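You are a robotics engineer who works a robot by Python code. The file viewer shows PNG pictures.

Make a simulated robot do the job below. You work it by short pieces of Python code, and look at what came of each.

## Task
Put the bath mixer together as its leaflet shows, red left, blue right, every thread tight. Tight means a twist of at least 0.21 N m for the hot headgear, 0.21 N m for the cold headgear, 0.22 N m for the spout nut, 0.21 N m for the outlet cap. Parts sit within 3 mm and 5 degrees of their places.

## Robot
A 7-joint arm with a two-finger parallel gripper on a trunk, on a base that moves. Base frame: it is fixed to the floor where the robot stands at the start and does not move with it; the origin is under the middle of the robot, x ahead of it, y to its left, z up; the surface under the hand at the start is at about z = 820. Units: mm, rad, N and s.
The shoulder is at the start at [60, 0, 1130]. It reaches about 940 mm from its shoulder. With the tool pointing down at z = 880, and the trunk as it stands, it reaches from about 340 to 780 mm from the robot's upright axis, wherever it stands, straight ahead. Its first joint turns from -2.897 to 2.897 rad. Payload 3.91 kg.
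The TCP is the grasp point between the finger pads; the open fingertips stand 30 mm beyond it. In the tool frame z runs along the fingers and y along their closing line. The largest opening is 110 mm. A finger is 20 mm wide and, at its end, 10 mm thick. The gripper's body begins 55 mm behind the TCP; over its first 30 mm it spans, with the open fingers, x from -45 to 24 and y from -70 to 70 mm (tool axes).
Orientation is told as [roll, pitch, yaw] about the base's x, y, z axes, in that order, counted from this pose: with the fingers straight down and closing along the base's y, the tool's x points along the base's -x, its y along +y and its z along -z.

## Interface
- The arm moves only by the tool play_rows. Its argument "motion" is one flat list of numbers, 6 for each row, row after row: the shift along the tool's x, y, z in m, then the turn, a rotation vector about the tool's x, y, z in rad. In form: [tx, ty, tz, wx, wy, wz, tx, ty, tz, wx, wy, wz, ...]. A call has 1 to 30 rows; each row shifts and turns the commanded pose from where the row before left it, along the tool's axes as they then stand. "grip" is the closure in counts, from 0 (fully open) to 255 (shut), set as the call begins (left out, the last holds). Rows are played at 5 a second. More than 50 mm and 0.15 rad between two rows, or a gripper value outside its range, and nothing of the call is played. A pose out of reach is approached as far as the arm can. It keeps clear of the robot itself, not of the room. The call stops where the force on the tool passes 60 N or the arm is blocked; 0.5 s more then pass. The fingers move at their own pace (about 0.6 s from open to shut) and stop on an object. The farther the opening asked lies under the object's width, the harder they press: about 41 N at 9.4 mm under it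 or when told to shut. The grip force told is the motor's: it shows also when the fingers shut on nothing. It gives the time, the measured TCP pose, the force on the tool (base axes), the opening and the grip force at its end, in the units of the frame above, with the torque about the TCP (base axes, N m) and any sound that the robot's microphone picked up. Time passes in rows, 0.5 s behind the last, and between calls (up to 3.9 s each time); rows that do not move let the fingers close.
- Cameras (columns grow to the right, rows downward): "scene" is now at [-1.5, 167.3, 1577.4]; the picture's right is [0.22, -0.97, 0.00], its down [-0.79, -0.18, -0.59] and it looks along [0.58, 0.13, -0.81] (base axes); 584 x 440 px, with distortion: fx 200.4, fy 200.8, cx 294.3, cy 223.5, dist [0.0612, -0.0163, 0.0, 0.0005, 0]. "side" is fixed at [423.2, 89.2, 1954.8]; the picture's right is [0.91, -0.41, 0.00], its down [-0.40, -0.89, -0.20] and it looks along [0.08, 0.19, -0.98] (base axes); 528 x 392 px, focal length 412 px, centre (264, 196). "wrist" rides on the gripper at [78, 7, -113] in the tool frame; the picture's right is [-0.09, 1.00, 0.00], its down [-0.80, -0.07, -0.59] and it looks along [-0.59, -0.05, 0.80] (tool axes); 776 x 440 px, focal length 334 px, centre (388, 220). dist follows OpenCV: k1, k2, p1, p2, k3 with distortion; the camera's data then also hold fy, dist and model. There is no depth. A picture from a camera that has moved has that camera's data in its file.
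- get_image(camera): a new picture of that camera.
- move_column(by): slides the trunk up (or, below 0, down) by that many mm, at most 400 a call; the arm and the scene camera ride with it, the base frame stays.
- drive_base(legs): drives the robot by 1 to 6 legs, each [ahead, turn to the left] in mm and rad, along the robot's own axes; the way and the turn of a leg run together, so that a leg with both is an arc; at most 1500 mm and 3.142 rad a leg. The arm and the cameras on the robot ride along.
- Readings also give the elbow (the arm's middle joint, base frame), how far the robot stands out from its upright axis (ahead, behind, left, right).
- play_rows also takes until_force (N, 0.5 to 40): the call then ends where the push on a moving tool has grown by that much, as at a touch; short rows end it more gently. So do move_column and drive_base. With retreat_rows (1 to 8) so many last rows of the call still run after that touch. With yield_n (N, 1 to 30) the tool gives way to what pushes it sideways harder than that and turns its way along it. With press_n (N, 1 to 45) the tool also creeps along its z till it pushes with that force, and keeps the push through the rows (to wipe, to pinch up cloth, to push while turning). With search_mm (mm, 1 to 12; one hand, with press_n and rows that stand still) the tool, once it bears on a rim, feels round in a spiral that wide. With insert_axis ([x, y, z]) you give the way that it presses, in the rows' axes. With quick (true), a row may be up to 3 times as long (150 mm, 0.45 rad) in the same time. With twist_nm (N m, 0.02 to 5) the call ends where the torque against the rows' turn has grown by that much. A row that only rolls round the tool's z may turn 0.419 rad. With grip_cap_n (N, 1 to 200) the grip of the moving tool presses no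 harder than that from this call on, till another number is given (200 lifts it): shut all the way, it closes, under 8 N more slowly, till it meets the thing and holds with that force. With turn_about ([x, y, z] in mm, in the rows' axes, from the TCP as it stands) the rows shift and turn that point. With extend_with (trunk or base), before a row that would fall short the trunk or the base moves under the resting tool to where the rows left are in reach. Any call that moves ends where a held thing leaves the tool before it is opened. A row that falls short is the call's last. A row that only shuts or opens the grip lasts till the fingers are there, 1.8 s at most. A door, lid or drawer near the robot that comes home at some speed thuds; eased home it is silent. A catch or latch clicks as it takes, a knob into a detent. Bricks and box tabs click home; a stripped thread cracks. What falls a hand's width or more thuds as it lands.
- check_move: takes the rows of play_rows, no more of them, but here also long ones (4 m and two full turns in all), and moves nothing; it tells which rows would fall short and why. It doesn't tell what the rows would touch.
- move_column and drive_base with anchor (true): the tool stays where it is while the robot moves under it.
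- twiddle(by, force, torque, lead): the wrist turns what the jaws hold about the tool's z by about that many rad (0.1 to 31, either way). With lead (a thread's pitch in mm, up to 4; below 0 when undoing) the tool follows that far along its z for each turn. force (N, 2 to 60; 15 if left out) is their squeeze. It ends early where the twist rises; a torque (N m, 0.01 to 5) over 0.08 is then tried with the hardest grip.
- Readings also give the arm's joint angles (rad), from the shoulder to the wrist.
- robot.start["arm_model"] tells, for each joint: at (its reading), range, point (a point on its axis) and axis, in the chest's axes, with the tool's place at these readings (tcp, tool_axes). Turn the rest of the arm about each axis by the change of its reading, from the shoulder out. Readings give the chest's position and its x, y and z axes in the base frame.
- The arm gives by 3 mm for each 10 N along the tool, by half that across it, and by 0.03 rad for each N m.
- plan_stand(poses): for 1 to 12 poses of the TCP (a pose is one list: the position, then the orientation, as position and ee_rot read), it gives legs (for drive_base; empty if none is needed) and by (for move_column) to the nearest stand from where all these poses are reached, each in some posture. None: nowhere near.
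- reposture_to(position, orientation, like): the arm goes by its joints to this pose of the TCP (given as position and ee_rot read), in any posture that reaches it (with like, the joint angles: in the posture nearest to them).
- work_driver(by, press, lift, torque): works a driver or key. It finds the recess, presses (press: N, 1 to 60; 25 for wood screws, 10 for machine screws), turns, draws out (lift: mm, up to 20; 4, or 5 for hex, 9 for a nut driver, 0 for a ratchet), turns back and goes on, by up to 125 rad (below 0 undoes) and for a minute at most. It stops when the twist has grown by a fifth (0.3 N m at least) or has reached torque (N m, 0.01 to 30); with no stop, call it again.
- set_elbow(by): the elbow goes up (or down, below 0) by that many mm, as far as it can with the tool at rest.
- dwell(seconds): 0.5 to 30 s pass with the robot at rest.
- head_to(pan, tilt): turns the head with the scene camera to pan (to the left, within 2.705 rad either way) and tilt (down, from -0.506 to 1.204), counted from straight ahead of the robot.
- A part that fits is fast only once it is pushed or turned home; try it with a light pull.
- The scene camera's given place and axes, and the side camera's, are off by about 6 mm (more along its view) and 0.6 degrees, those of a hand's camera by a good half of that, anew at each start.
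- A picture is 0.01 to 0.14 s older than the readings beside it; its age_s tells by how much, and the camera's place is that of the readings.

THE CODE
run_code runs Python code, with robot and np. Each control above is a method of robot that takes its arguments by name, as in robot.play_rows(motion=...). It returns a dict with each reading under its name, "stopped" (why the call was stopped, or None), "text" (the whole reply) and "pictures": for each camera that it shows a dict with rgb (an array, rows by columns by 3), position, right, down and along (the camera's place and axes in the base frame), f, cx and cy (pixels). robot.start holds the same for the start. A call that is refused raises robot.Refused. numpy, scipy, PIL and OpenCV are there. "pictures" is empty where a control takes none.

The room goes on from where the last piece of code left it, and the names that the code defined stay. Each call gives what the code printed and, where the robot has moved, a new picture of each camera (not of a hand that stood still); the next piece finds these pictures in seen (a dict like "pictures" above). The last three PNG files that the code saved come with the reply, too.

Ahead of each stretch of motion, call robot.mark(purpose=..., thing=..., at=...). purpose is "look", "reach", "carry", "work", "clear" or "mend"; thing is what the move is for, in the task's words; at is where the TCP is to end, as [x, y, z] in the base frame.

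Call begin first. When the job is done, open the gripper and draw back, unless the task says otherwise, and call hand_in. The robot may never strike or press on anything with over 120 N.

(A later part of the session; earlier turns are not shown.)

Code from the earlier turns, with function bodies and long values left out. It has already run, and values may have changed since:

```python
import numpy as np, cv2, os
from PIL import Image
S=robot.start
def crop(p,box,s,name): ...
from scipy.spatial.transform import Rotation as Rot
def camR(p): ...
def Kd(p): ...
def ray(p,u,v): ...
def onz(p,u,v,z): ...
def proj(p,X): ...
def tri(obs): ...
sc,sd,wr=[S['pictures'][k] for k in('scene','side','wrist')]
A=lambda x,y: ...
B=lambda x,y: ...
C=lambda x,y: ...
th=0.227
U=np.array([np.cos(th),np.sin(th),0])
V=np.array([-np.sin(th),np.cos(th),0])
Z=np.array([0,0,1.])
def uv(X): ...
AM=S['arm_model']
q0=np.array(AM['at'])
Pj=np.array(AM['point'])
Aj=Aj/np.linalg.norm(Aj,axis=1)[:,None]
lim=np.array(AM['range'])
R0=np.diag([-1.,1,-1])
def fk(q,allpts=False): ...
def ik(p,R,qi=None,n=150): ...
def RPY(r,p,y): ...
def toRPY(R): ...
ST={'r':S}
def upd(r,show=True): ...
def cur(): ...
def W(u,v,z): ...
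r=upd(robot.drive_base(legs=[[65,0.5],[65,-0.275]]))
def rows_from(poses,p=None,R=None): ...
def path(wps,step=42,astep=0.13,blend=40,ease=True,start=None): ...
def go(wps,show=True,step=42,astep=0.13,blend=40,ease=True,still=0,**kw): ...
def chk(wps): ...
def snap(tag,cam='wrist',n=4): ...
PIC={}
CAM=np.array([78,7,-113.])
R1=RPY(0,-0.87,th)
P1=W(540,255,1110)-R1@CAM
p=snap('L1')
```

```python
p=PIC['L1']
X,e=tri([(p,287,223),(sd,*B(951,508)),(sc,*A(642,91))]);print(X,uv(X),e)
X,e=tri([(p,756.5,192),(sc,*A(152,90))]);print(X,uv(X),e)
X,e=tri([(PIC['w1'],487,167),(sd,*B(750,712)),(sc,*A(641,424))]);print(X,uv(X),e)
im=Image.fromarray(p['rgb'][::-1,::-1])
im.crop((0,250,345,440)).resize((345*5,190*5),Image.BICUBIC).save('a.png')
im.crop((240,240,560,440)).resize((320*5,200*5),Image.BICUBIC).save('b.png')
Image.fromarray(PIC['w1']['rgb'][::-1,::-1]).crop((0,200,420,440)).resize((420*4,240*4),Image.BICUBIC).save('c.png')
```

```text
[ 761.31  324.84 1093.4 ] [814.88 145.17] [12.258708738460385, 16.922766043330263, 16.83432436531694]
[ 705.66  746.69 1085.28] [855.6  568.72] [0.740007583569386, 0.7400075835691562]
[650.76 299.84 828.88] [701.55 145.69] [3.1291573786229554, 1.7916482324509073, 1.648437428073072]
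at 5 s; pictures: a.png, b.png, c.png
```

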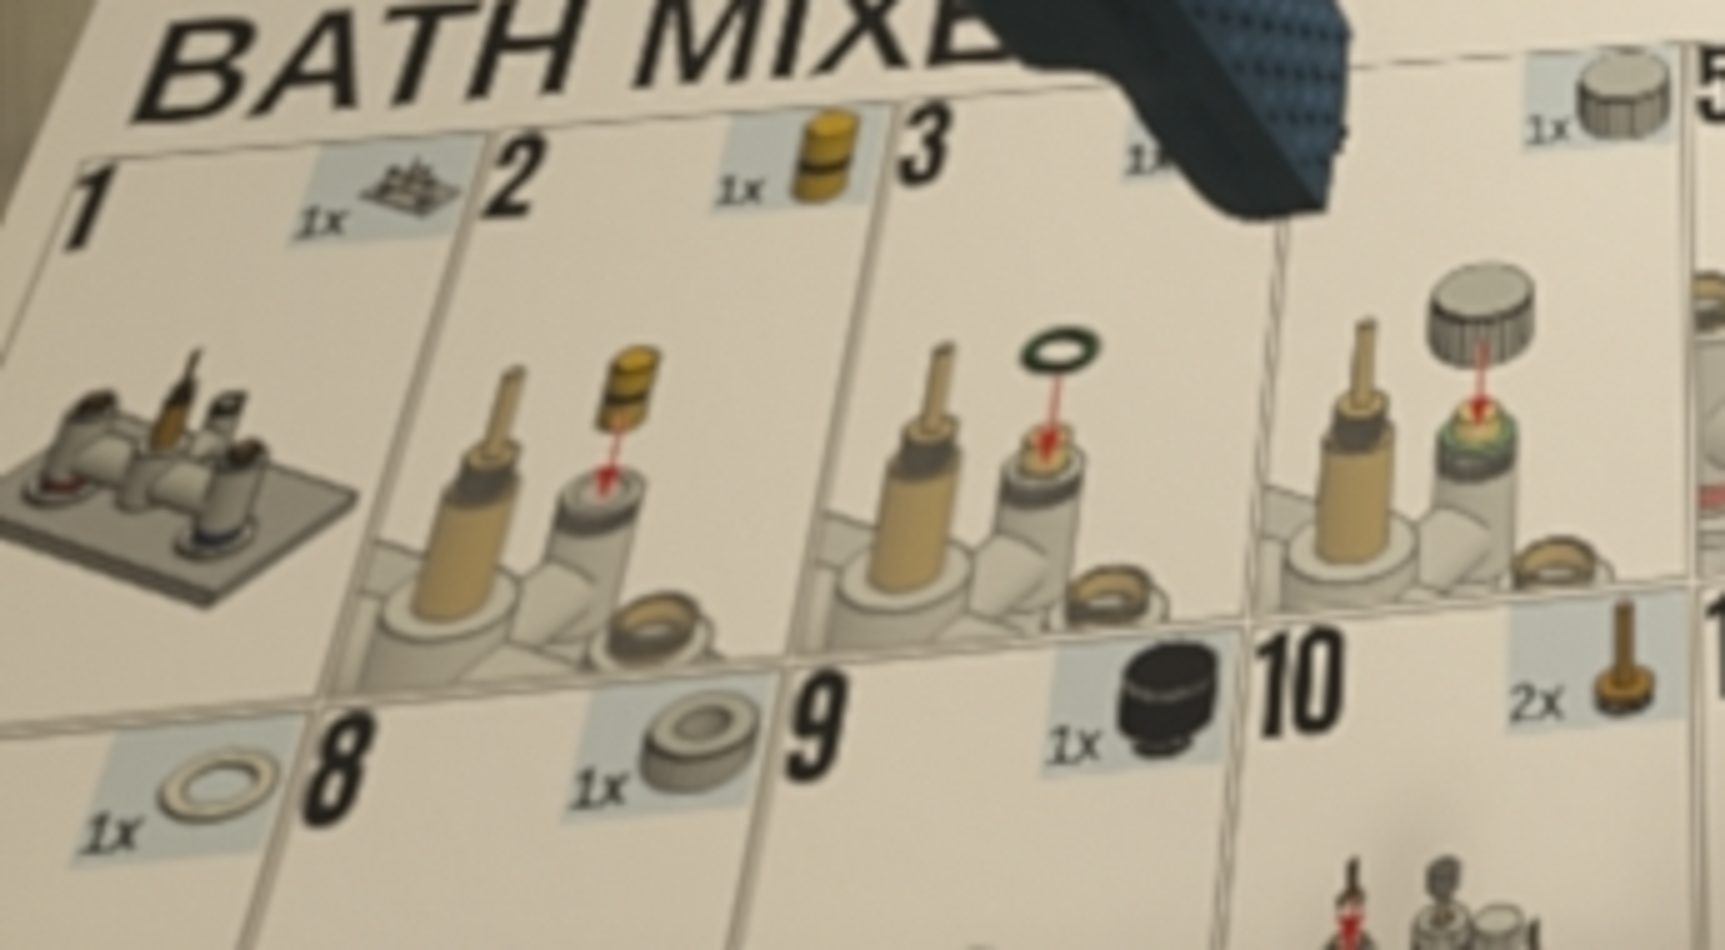

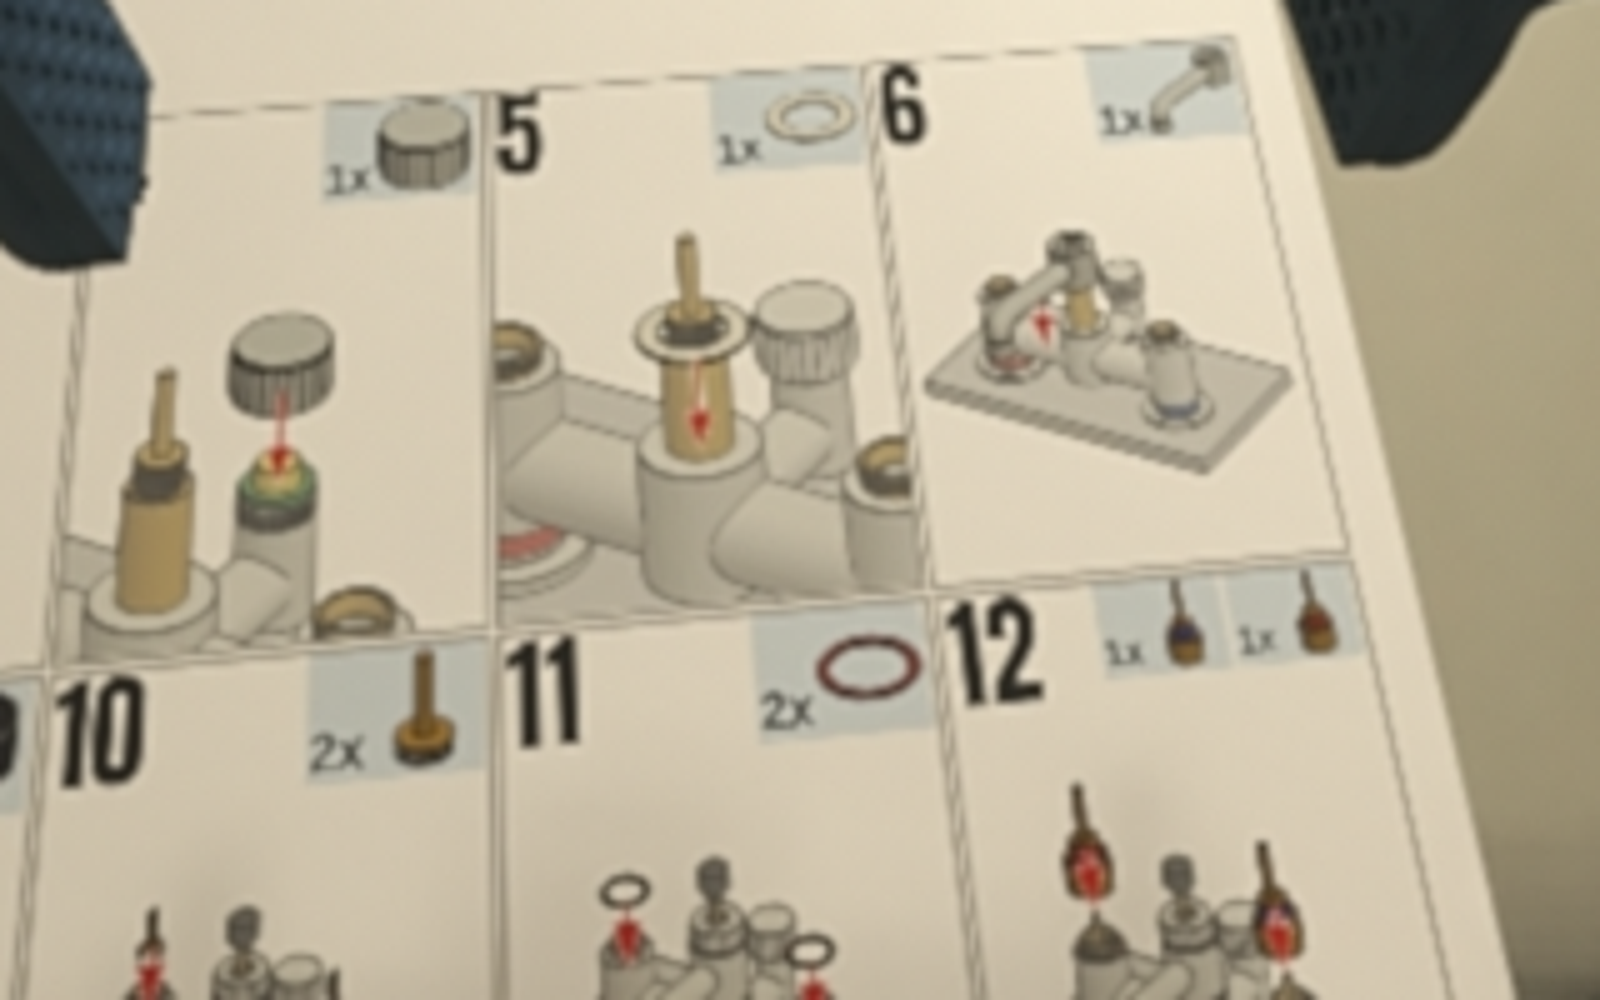

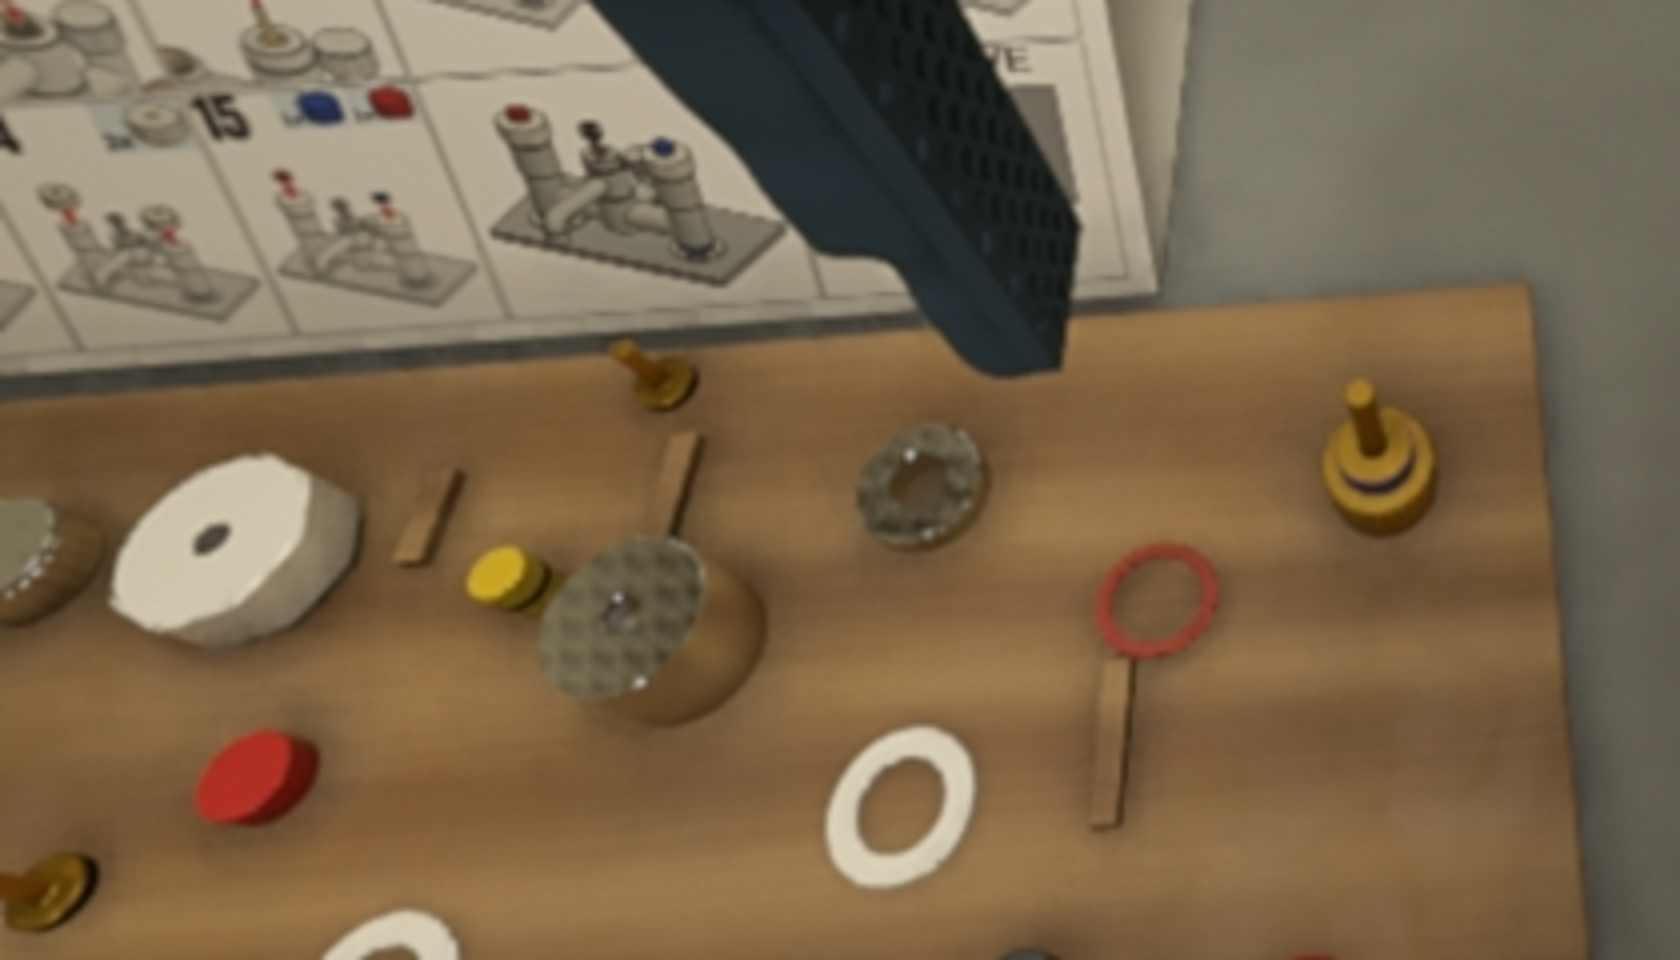

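```python
robot.mark(purpose='look',thing='leaflet',at=(cur()[0]-100*Z).tolist())
upd(robot.move_column(by=-100))
p=snap('L2')
im=Image.fromarray(p['rgb'][::-1,::-1])
im.crop((0,210,330,440)).resize((330*5,230*5),Image.BICUBIC).save('a.png')
im.crop((240,210,570,440)).resize((330*5,230*5),Image.BICUBIC).save('b.png')
```

```text
t 7.2 stop: None pos [603.0, 395.7, 996.9] rot [-0.002, -0.868, 0.225] F [0.4, -0.9, -0.5] T [-0.02, 0.0, 0.02] open 109.8 ff 0.1
at 7 s; pictures: scene, wrist, side, a.png, b.png
```

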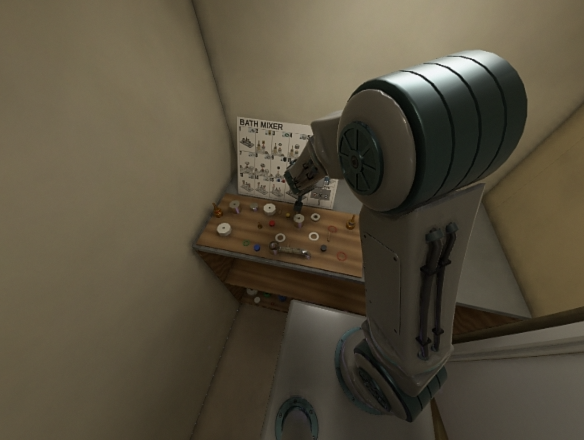

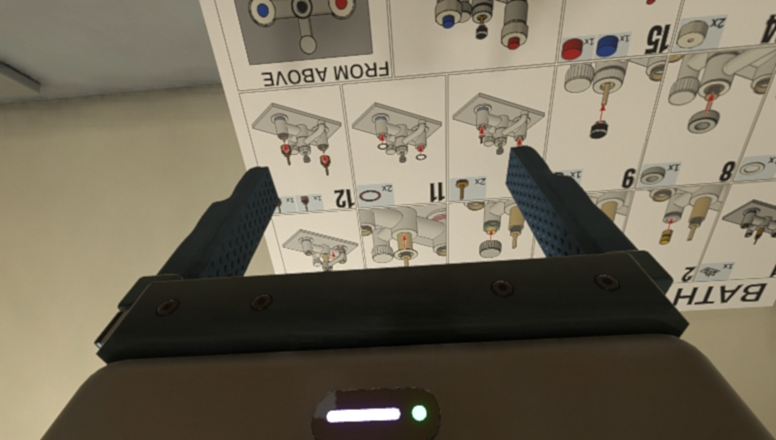

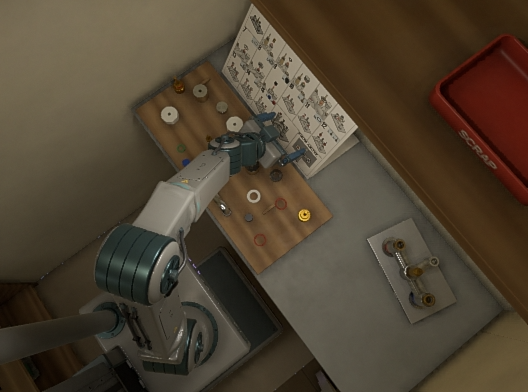

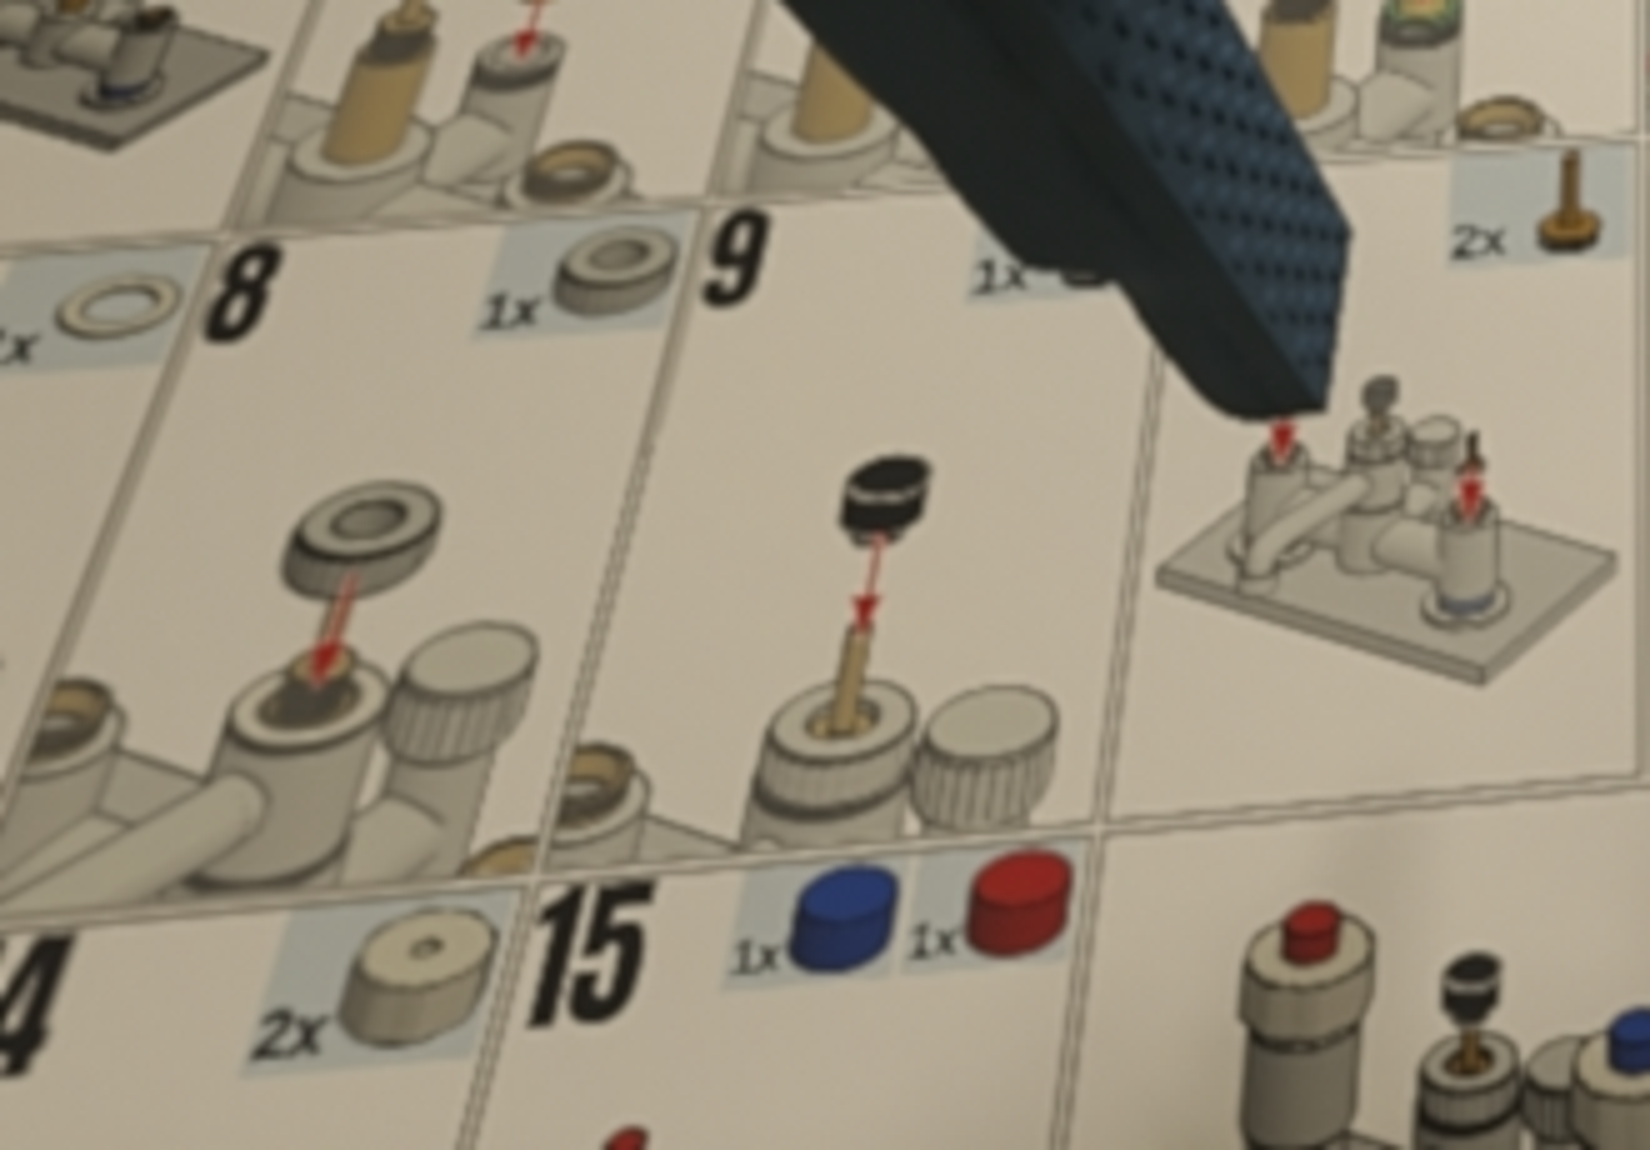

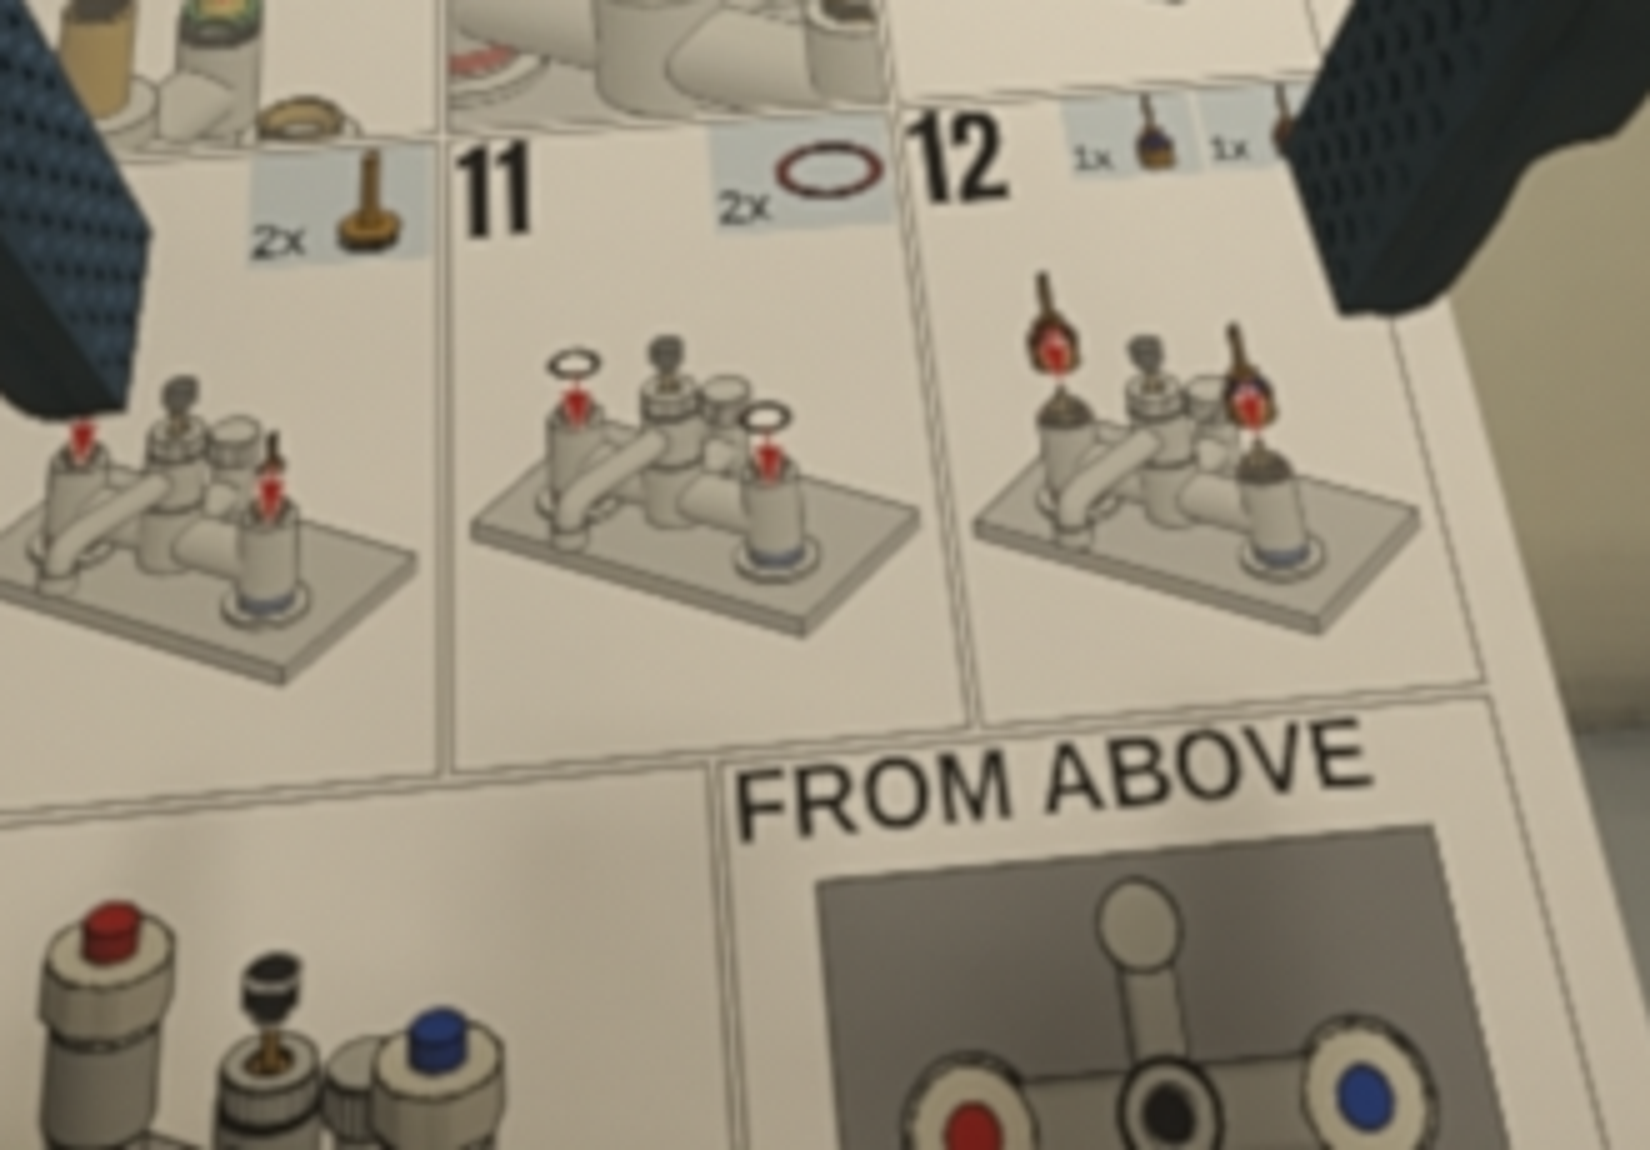

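```python
R2=RPY(0,-0.38,th); P2=W(640,335,965)
print(chk([(P2,R2)]))
robot.mark(purpose='reach',thing='yellow cartridge',at=W(615,315,865).tolist())
go([(P2,R2)])
p=snap('L3')
im=Image.fromarray(p['rgb'][::-1,::-1])
im.crop((60,170,420,440)).resize((360*5,270*5),Image.BICUBIC).save('a.png')
im.crop((360,170,720,440)).resize((360*5,270*5),Image.BICUBIC).save('b.png')
```

```text
every row is in reach
t 8.6 stop: None pos [548.7, 468.9, 965.0] rot [-0.001, -0.384, 0.235] F [0.0, -0.7, -0.4] T [-0.03, 0.02, 0.0] open 109.8 ff 0.0
   > joints allow a turn about the tool's z of: [3.142, -4.538]
   err [ 0.51 -1.54  0.  ] [0.0, -0.0041, 0.0076] q [-0.562, 0.471, 0.201, 1.81, -0.581, 0.654, 1.147]
at 9 s; pictures: scene, wrist, side, a.png, b.png
```

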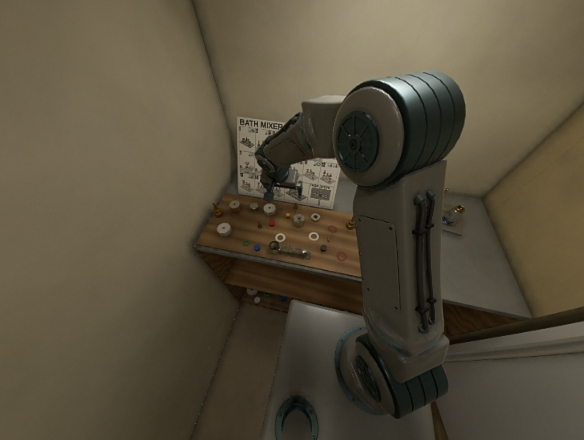

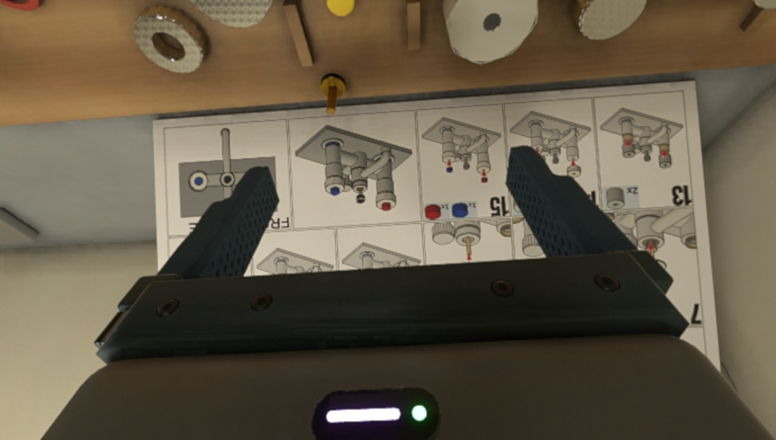

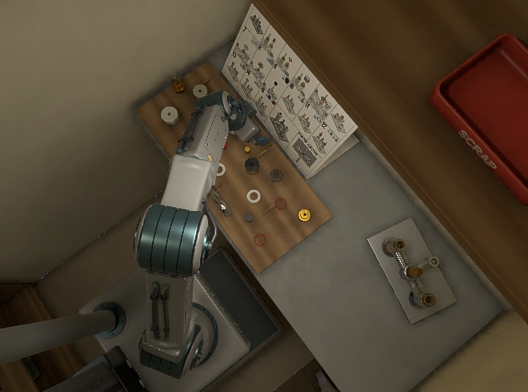

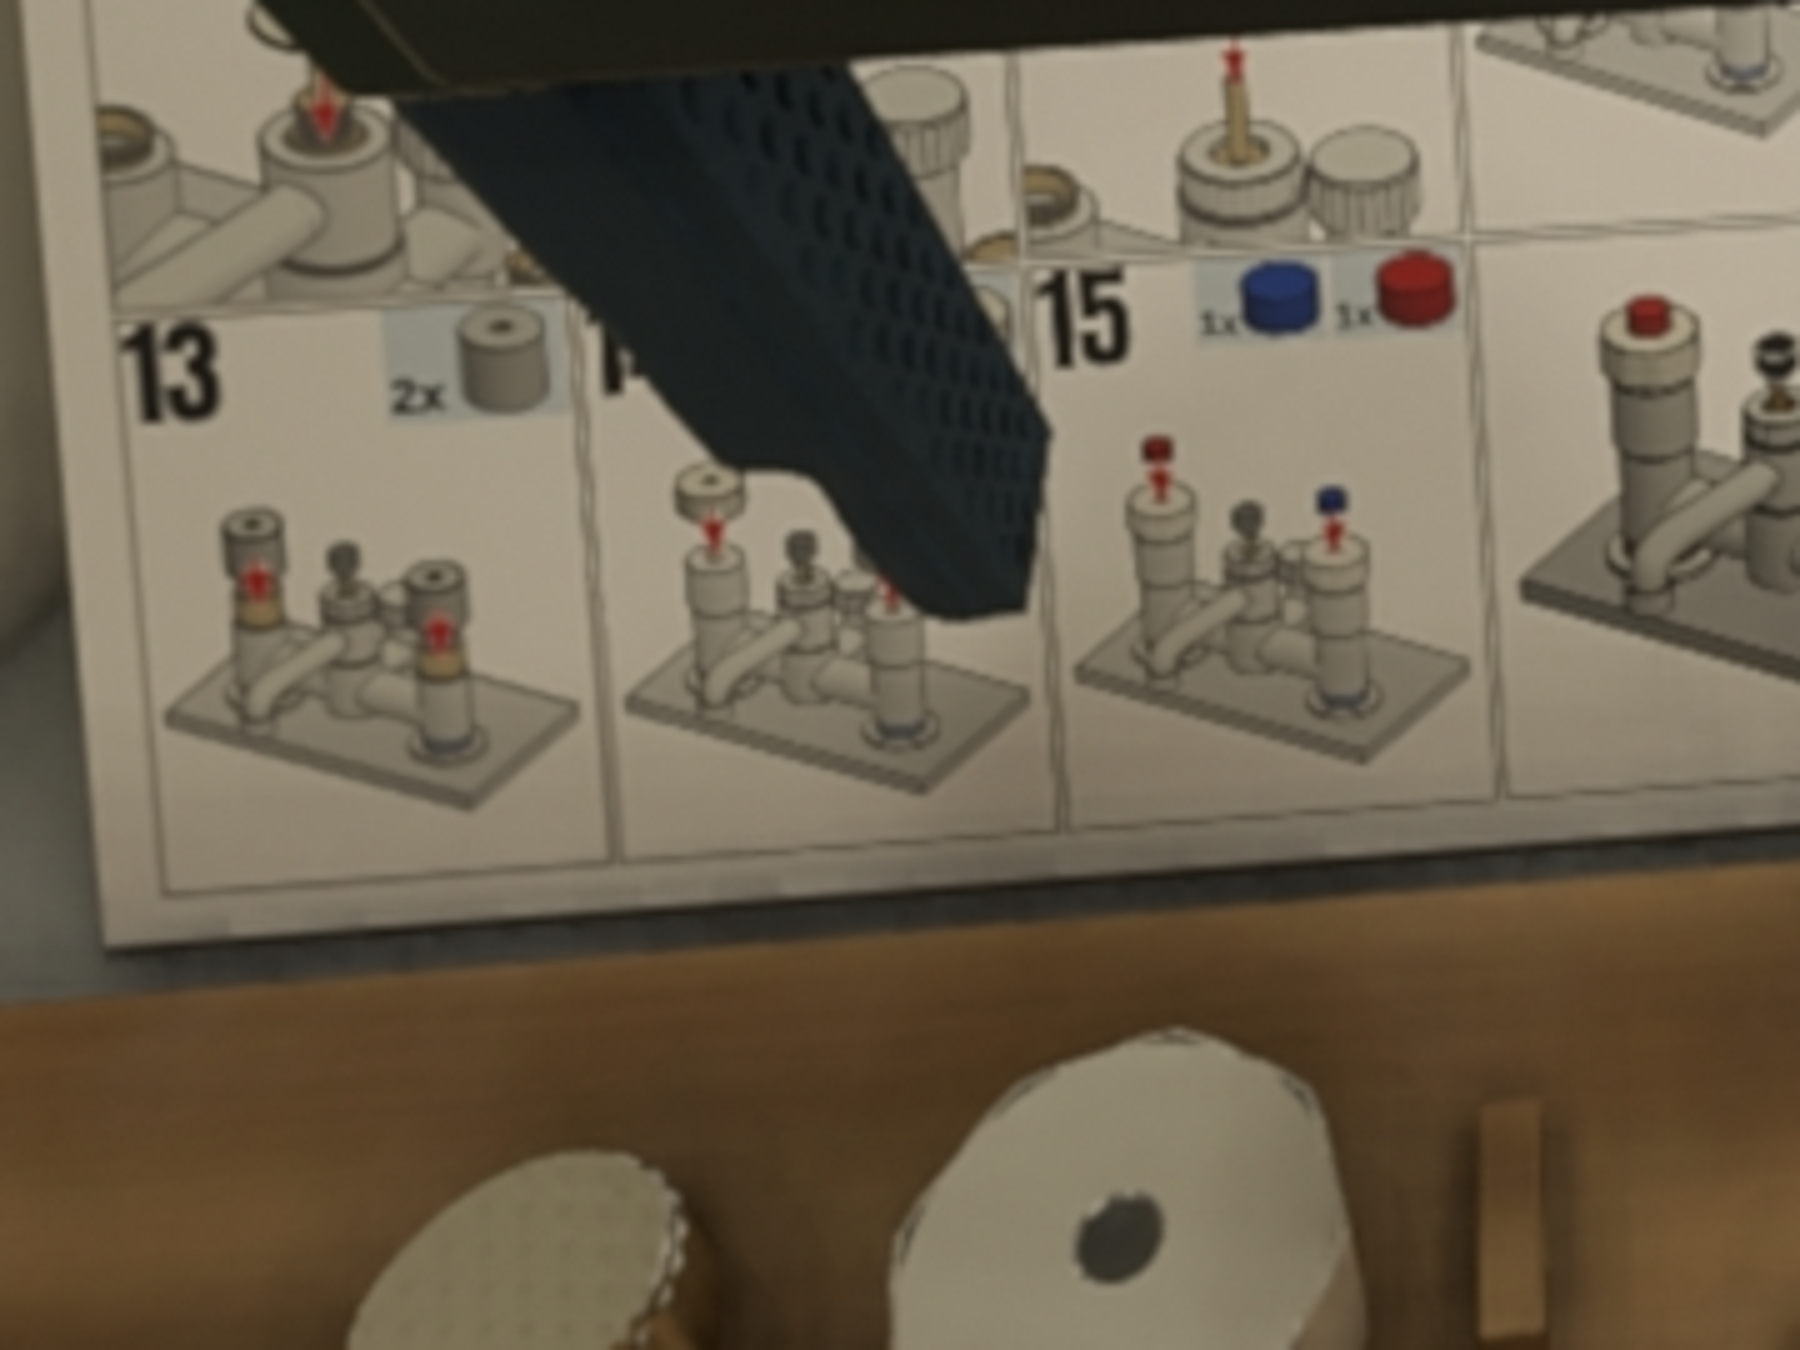

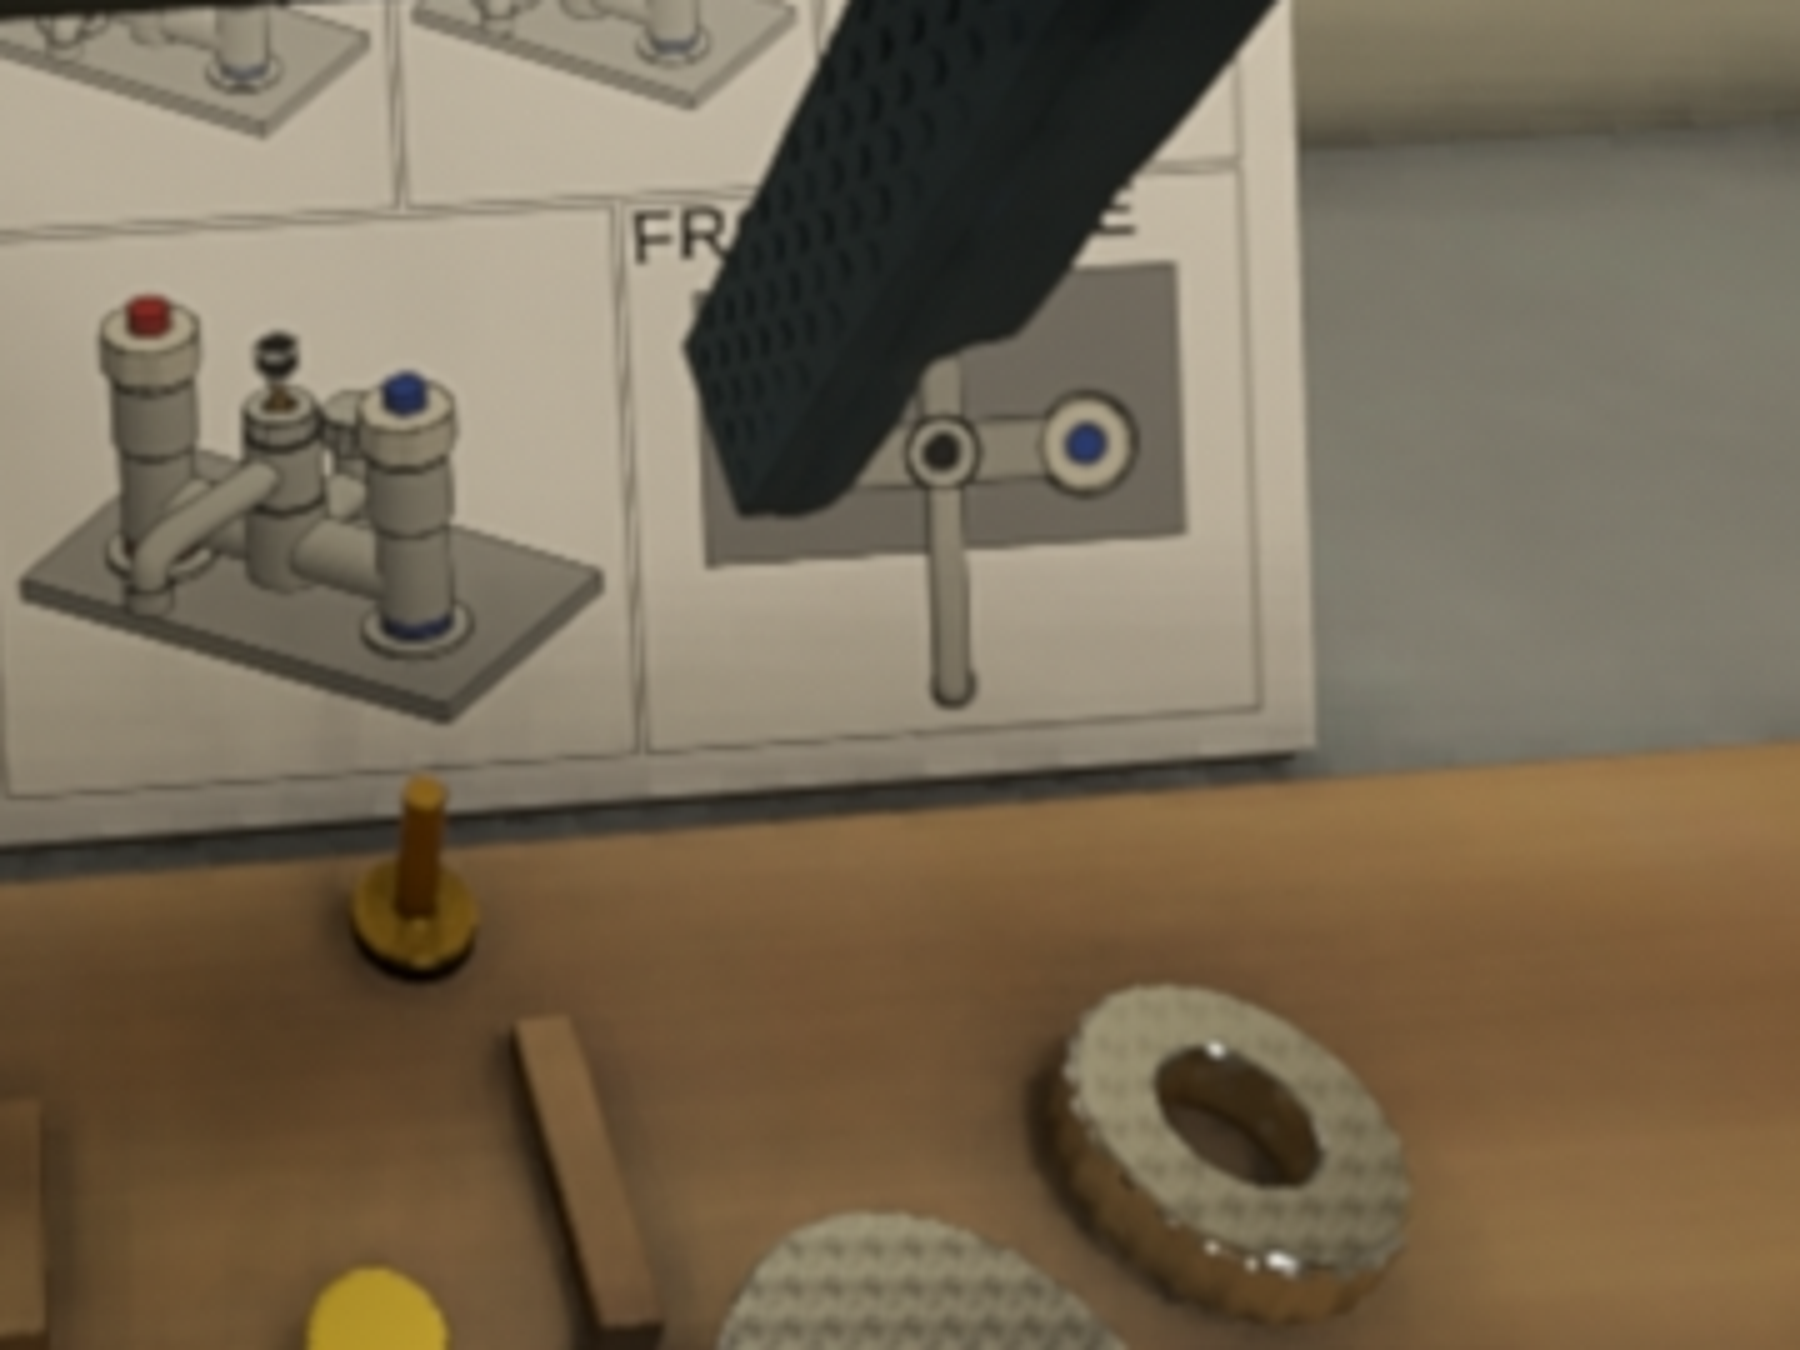

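```python
np.set_printoptions(precision=4,suppress=True,linewidth=160)
for k in ('w0','w1','L1','L2','L3'):
    p=PIC[k]; Rt=p['R']; print(k,Rt.T@(p['position']-p['tcp']), Rot.from_matrix(Rt.T@camR(p)).as_rotvec())
for i in range(3):
    r=robot.get_image(camera='wrist'); p=r['pictures']['wrist']; print(p['position'],p['right'],p['down'],p['along'],p['age_s'], r['text'][:200], list(r.keys()))
p=seen['wrist']; print(p['position'],p['right'],p['down'],p['along'])
print(ST['r']['text'])
p=ST['r']['pictures']; print({k:(v['position'],v['along']) for k,v in p.items()})
```

```text
w0 [  79.5881    7.576  -111.995 ] [-0.4815 -0.5238  1.5978]
w1 [  79.0613    8.389  -111.4834] [-0.4805 -0.5283  1.5982]
L1 [  79.1422    7.2035 -111.5382] [-0.4809 -0.5276  1.5973]
L2 [  79.7788    5.928  -112.7588] [-0.4835 -0.5272  1.5975]
L3 [  78.3043    8.147  -113.833 ] [-0.4827 -0.527   1.5982]
[ 434.7  450.1 1041.2] [-0.1513  0.988   0.033 ] [0.5214 0.0513 0.8518] [ 0.8398  0.146  -0.5229] 0.031 taken ['stopped', 'text', 'taken', 'pictures']
[ 434.7  450.1 1041.2] [-0.1513  0.988   0.033 ] [0.5214 0.0513 0.8518] [ 0.8398  0.146  -0.5229] 0.031 taken ['stopped', 'text', 'taken', 'pictures']
[ 434.7  450.1 1041.2] [-0.1513  0.988   0.033 ] [0.5214 0.0513 0.8518] [ 0.8398  0.146  -0.5229] 0.031 taken ['stopped', 'text', 'taken', 'pictures']
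[ 434.7  450.1 1041.2] [-0.1513  0.988   0.033 ] [0.5214 0.0513 0.8518] [ 0.8398  0.146  -0.5229]
time: 8.6
position: [548.7, 468.9, 965.0]
ee_rot: [-0.001, -0.384, 0.235]
ft_force: [0.0, -0.7, -0.4]
torque: [-0.03, 0.02, 0.0]
opening: 109.8
finger_force: 0.0
joint angles: [-0.562, 0.471, 0.201, 1.81, -0.581, 0.654, 1.147]
elbow: [319.4, 200.0, 1351.6]
joints allow a turn about the tool's z of: [3.142, -4.538]
trunk travel left (down, up): [-475.0, 135.0]
robot x, y, heading: [122.0, 36.9, 0.227]
stands out: [531.0, 258.0, 397.0, 258.0]
chest position: [124.7, 38.9, 1029.0]
chest axes: [[0.9753, 0.221, -0.0002], [-0.221, 0.9753, 0.0], [0.0002, 0.0, 1.0]]
head pan, tilt: [0.225, 0.937]
{}
at 9 s; pictures: none, as the robot has not moved
```

```python
np.set_printoptions(precision=2,suppress=True,linewidth=160)
def zoom(p,box,s,name,grid=10,marks=None,gain=1.0,flip=False):
    x0,y0,x1,y1=box
    a=np.clip((p['rgb'].astype(np.float32)/255)**(1/gain)*255,0,255).astype(np.uint8)
    M=np.array([[1/s,0,x0],[0,1/s,y0]],np.float32)
    im=cv2.warpAffine(a,M,(int((x1-x0)*s),int((y1-y0)*s)),flags=cv2.INTER_CUBIC|cv2.WARP_INVERSE_MAP)
    if marks is not None:
        for m in marks:
            m=np.atleast_2d(m)
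            for q in m:
                c=((q[0]-x0)*s,(q[1]-y0)*s)
                if abs(c[0])<1e4 and abs(c[1])<1e4: cv2.circle(im,(int(c[0]*16),int(c[1]*16)),20,(0,255,255),-1,cv2.LINE_AA,4)
    if grid:
        for x in range(int(np.ceil(x0/grid))*grid,int(x1),grid):
            cv2.line(im,(int((x-x0)*s),0),(int((x-x0)*s),8),(0,255,0),1); cv2.putText(im,str(x),(int((x-x0)*s)+2,20),0,0.4,(0,255,0),1)
        for y in range(int(np.ceil(y0/grid))*grid,int(y1),grid):
            cv2.line(im,(0,int((y-y0)*s)),(8,int((y-y0)*s)),(0,255,0),1); cv2.putText(im,str(y),(10,int((y-y0)*s)+4),0,0.4,(0,255,0),1)
    if flip: im=im[::-1,::-1]
    if name: Image.fromarray(im).save(name)
    return im
X,e=tri([(PIC['w0'],*C(897,369)),(PIC['w1'],649.5,95.5),(PIC['L3'],340,2.5)]);print(X,uv(X),e)
p=PIC['L1']
a=zoom(p,(235,150,305,220),10,None,gain=1.6);b=zoom(p,(485,130,555,200),10,None,gain=1.6)
Image.fromarray(np.hstack([a,b])).save('a.png')
p=PIC['L3']
a=zoom(p,(235,150,305,220),10,None,gain=1.6);b=zoom(p,(485,130,555,200),10,None,gain=1.6)
Image.fromarray(np.hstack([a,b])).save('b.png')
for y in(-54.9,54.9):
    for x in (10,-10):
        pp=PIC['L1']; print(x,y,proj(pp,pp['tcp']+pp['R']@np.array([x,y,30])))
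```

```text
[525.46 444.89 850.74] [612.1  315.22] [2.3834849342064723, 1.8531161428287506, 0.9938522444411801]
10 -54.9 [270.64 168.41]
-10 -54.9 [282.32 203.49]
10 54.9 [506.13 149.36]
-10 54.9 [501.22 187.08]
at 9 s; pictures: a.png, b.png
```

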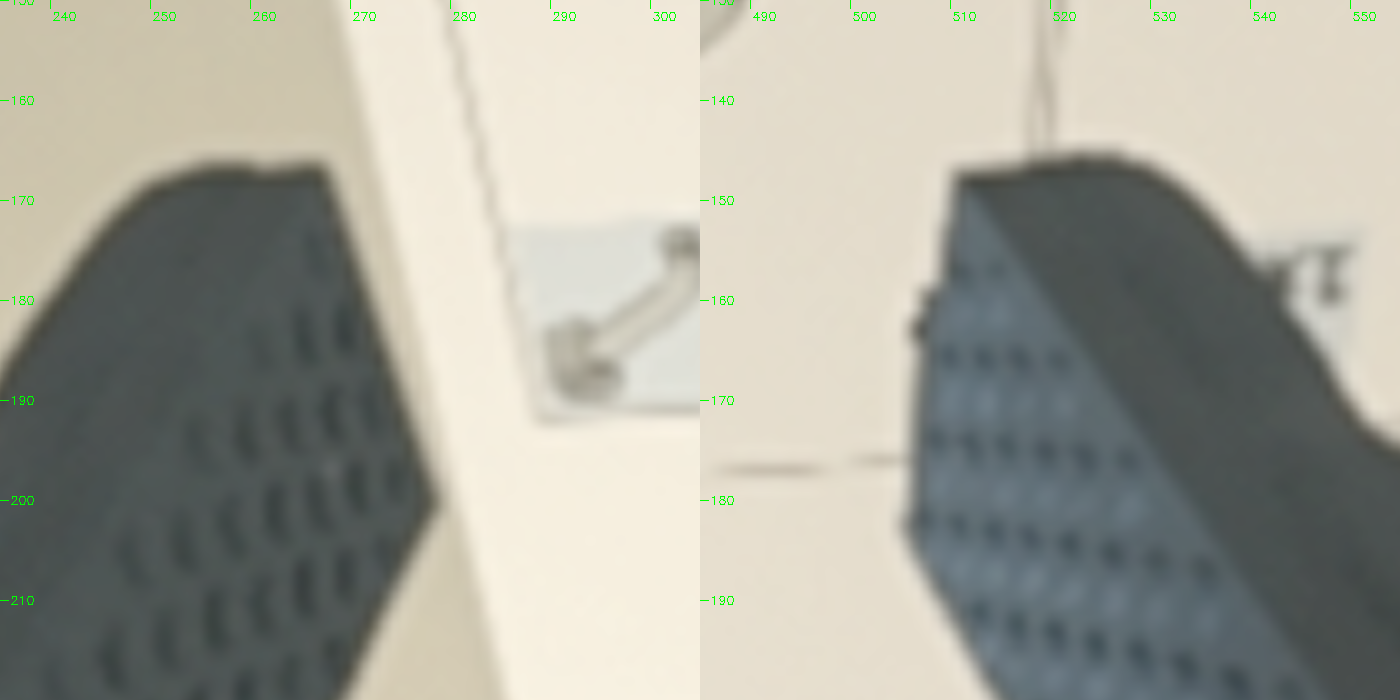

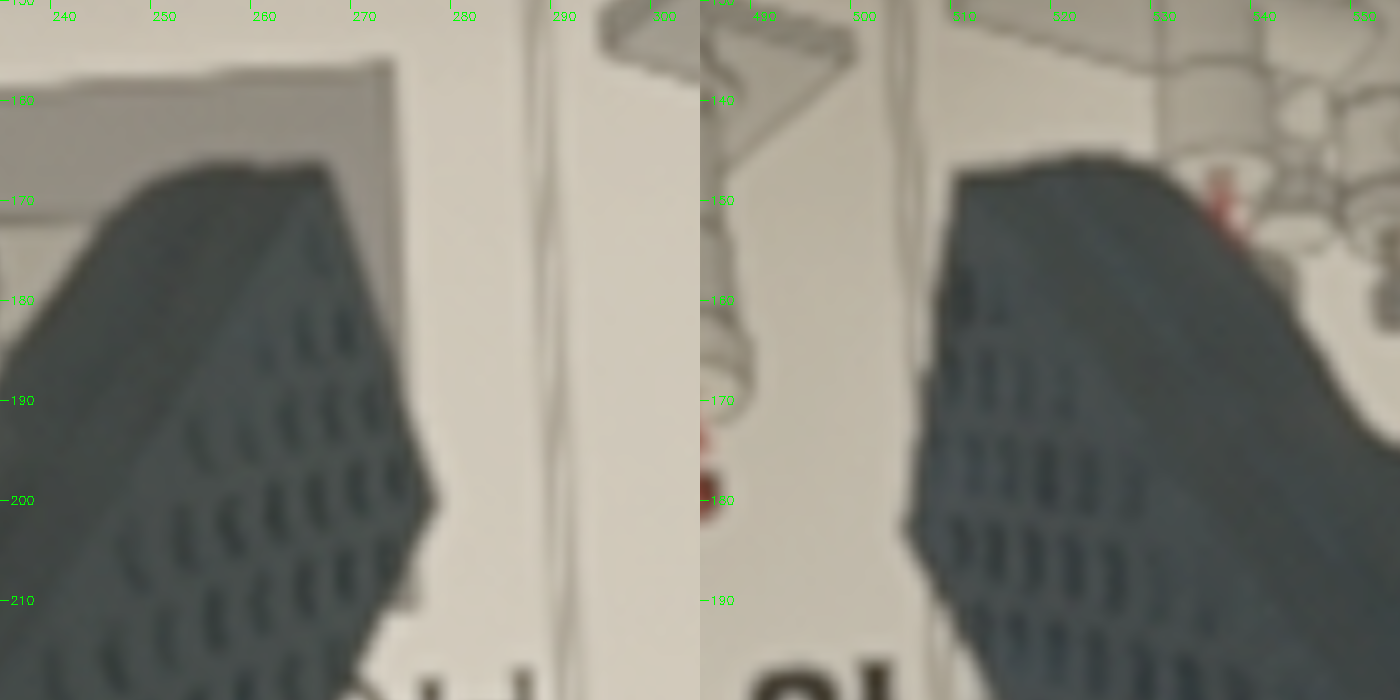

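```python
from scipy.optimize import least_squares
# mask of the hand in the wrist picture (open)
hm=np.zeros((440,776),np.uint8)
cv2.fillPoly(hm,[np.array([(0,440),(90,345),(118,290),(150,270),(205,200),(245,162),(272,162),(284,200),(255,268),(540,250),(500,185),(506,142),(535,142),(580,175),(645,248),(672,262),(694,325),(776,440)])],1)
def rect(p,O,ex,ey,w,h,s=2.0,mask=hm):
    gx,gy=np.meshgrid(np.arange(int(w*s))/s,np.arange(int(h*s))/s)
    X=O+gx[...,None]*ex+gy[...,None]*ey
    Xc=(X-p['position'])@camR(p)
    u=(Xc[...,0]/Xc[...,2]*p['f']+p['cx']).astype(np.float32);v=(Xc[...,1]/Xc[...,2]*p['f']+p['cy']).astype(np.float32)
    im=cv2.remap(p['rgb'],u,v,cv2.INTER_CUBIC)
    ok=cv2.remap((1-mask).astype(np.uint8),u,v,cv2.INTER_NEAREST)*(Xc[...,2]>0)
    return im,ok.astype(np.uint8)
O=W(853,568,1087); ex=-V; ey=W(702,568,826)-O; ey/=np.linalg.norm(ey)
keys=['w0','w1','L1','L2','L3']
RE={k:rect(PIC[k],O,ex,ey,430,305) for k in keys}
Image.fromarray(np.vstack([np.hstack([RE[k][0] for k in keys[:2]]),np.hstack([RE[k][0] for k in keys[2:4]])])).save('a.png')
G={k:cv2.GaussianBlur(cv2.cvtColor(RE[k][0],cv2.COLOR_RGB2GRAY).astype(np.float32),(0,0),1.5) for k in keys}
obs=[]
H=24;SR=24
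for ref in ('L2','L3','L1'):
    g=G[ref]; okr=cv2.erode(RE[ref][1],np.ones((2*H+3,2*H+3),np.uint8))
    cs=cv2.goodFeaturesToTrack(g,80,0.05,30,mask=okr,blockSize=15)
    for c in cs.reshape(-1,2).astype(int):
        x,y=c
        if min(x,y)<H+SR or x>=g.shape[1]-H-SR or y>=g.shape[0]-H-SR: continue
        tr={ref:(x,y)}
        for k in keys:
            if k==ref: continue
            res=cv2.matchTemplate(G[k][y-H-SR:y+H+SR+1,x-H-SR:x+H+SR+1],g[y-H:y+H+1,x-H:x+H+1],cv2.TM_CCOEFF_NORMED)
            _,mx,_,(i,j)=cv2.minMaxLoc(res)
            if mx<0.9 or min(i,j)==0 or max(i,j)==2*SR: continue
            xx,yy=x+i-SR,y+j-SR
            if RE[k][1][yy-H:yy+H+1,xx-H:xx+H+1].min()==0: continue
            dx=0.5*(res[j,i-1]-res[j,i+1])/(res[j,i-1]-2*mx+res[j,i+1]);dy=0.5*(res[j-1,i]-res[j+1,i])/(res[j-1,i]-2*mx+res[j+1,i])
            tr[k]=(xx+dx,yy+dy)
        if len(tr)>1: obs.append({k:proj(PIC[k],O+ex*a/2+ey*b/2) for k,(a,b) in tr.items()}|{'_X':O+ex*x/2+ey*y/2})
print(len(obs),{k:sum(k in o for o in obs) for k in keys})
LEAF=obs
```

```text
110 {'w0': 29, 'w1': 41, 'L1': 65, 'L2': 86, 'L3': 31}
at 9 s; pictures: a.png
```

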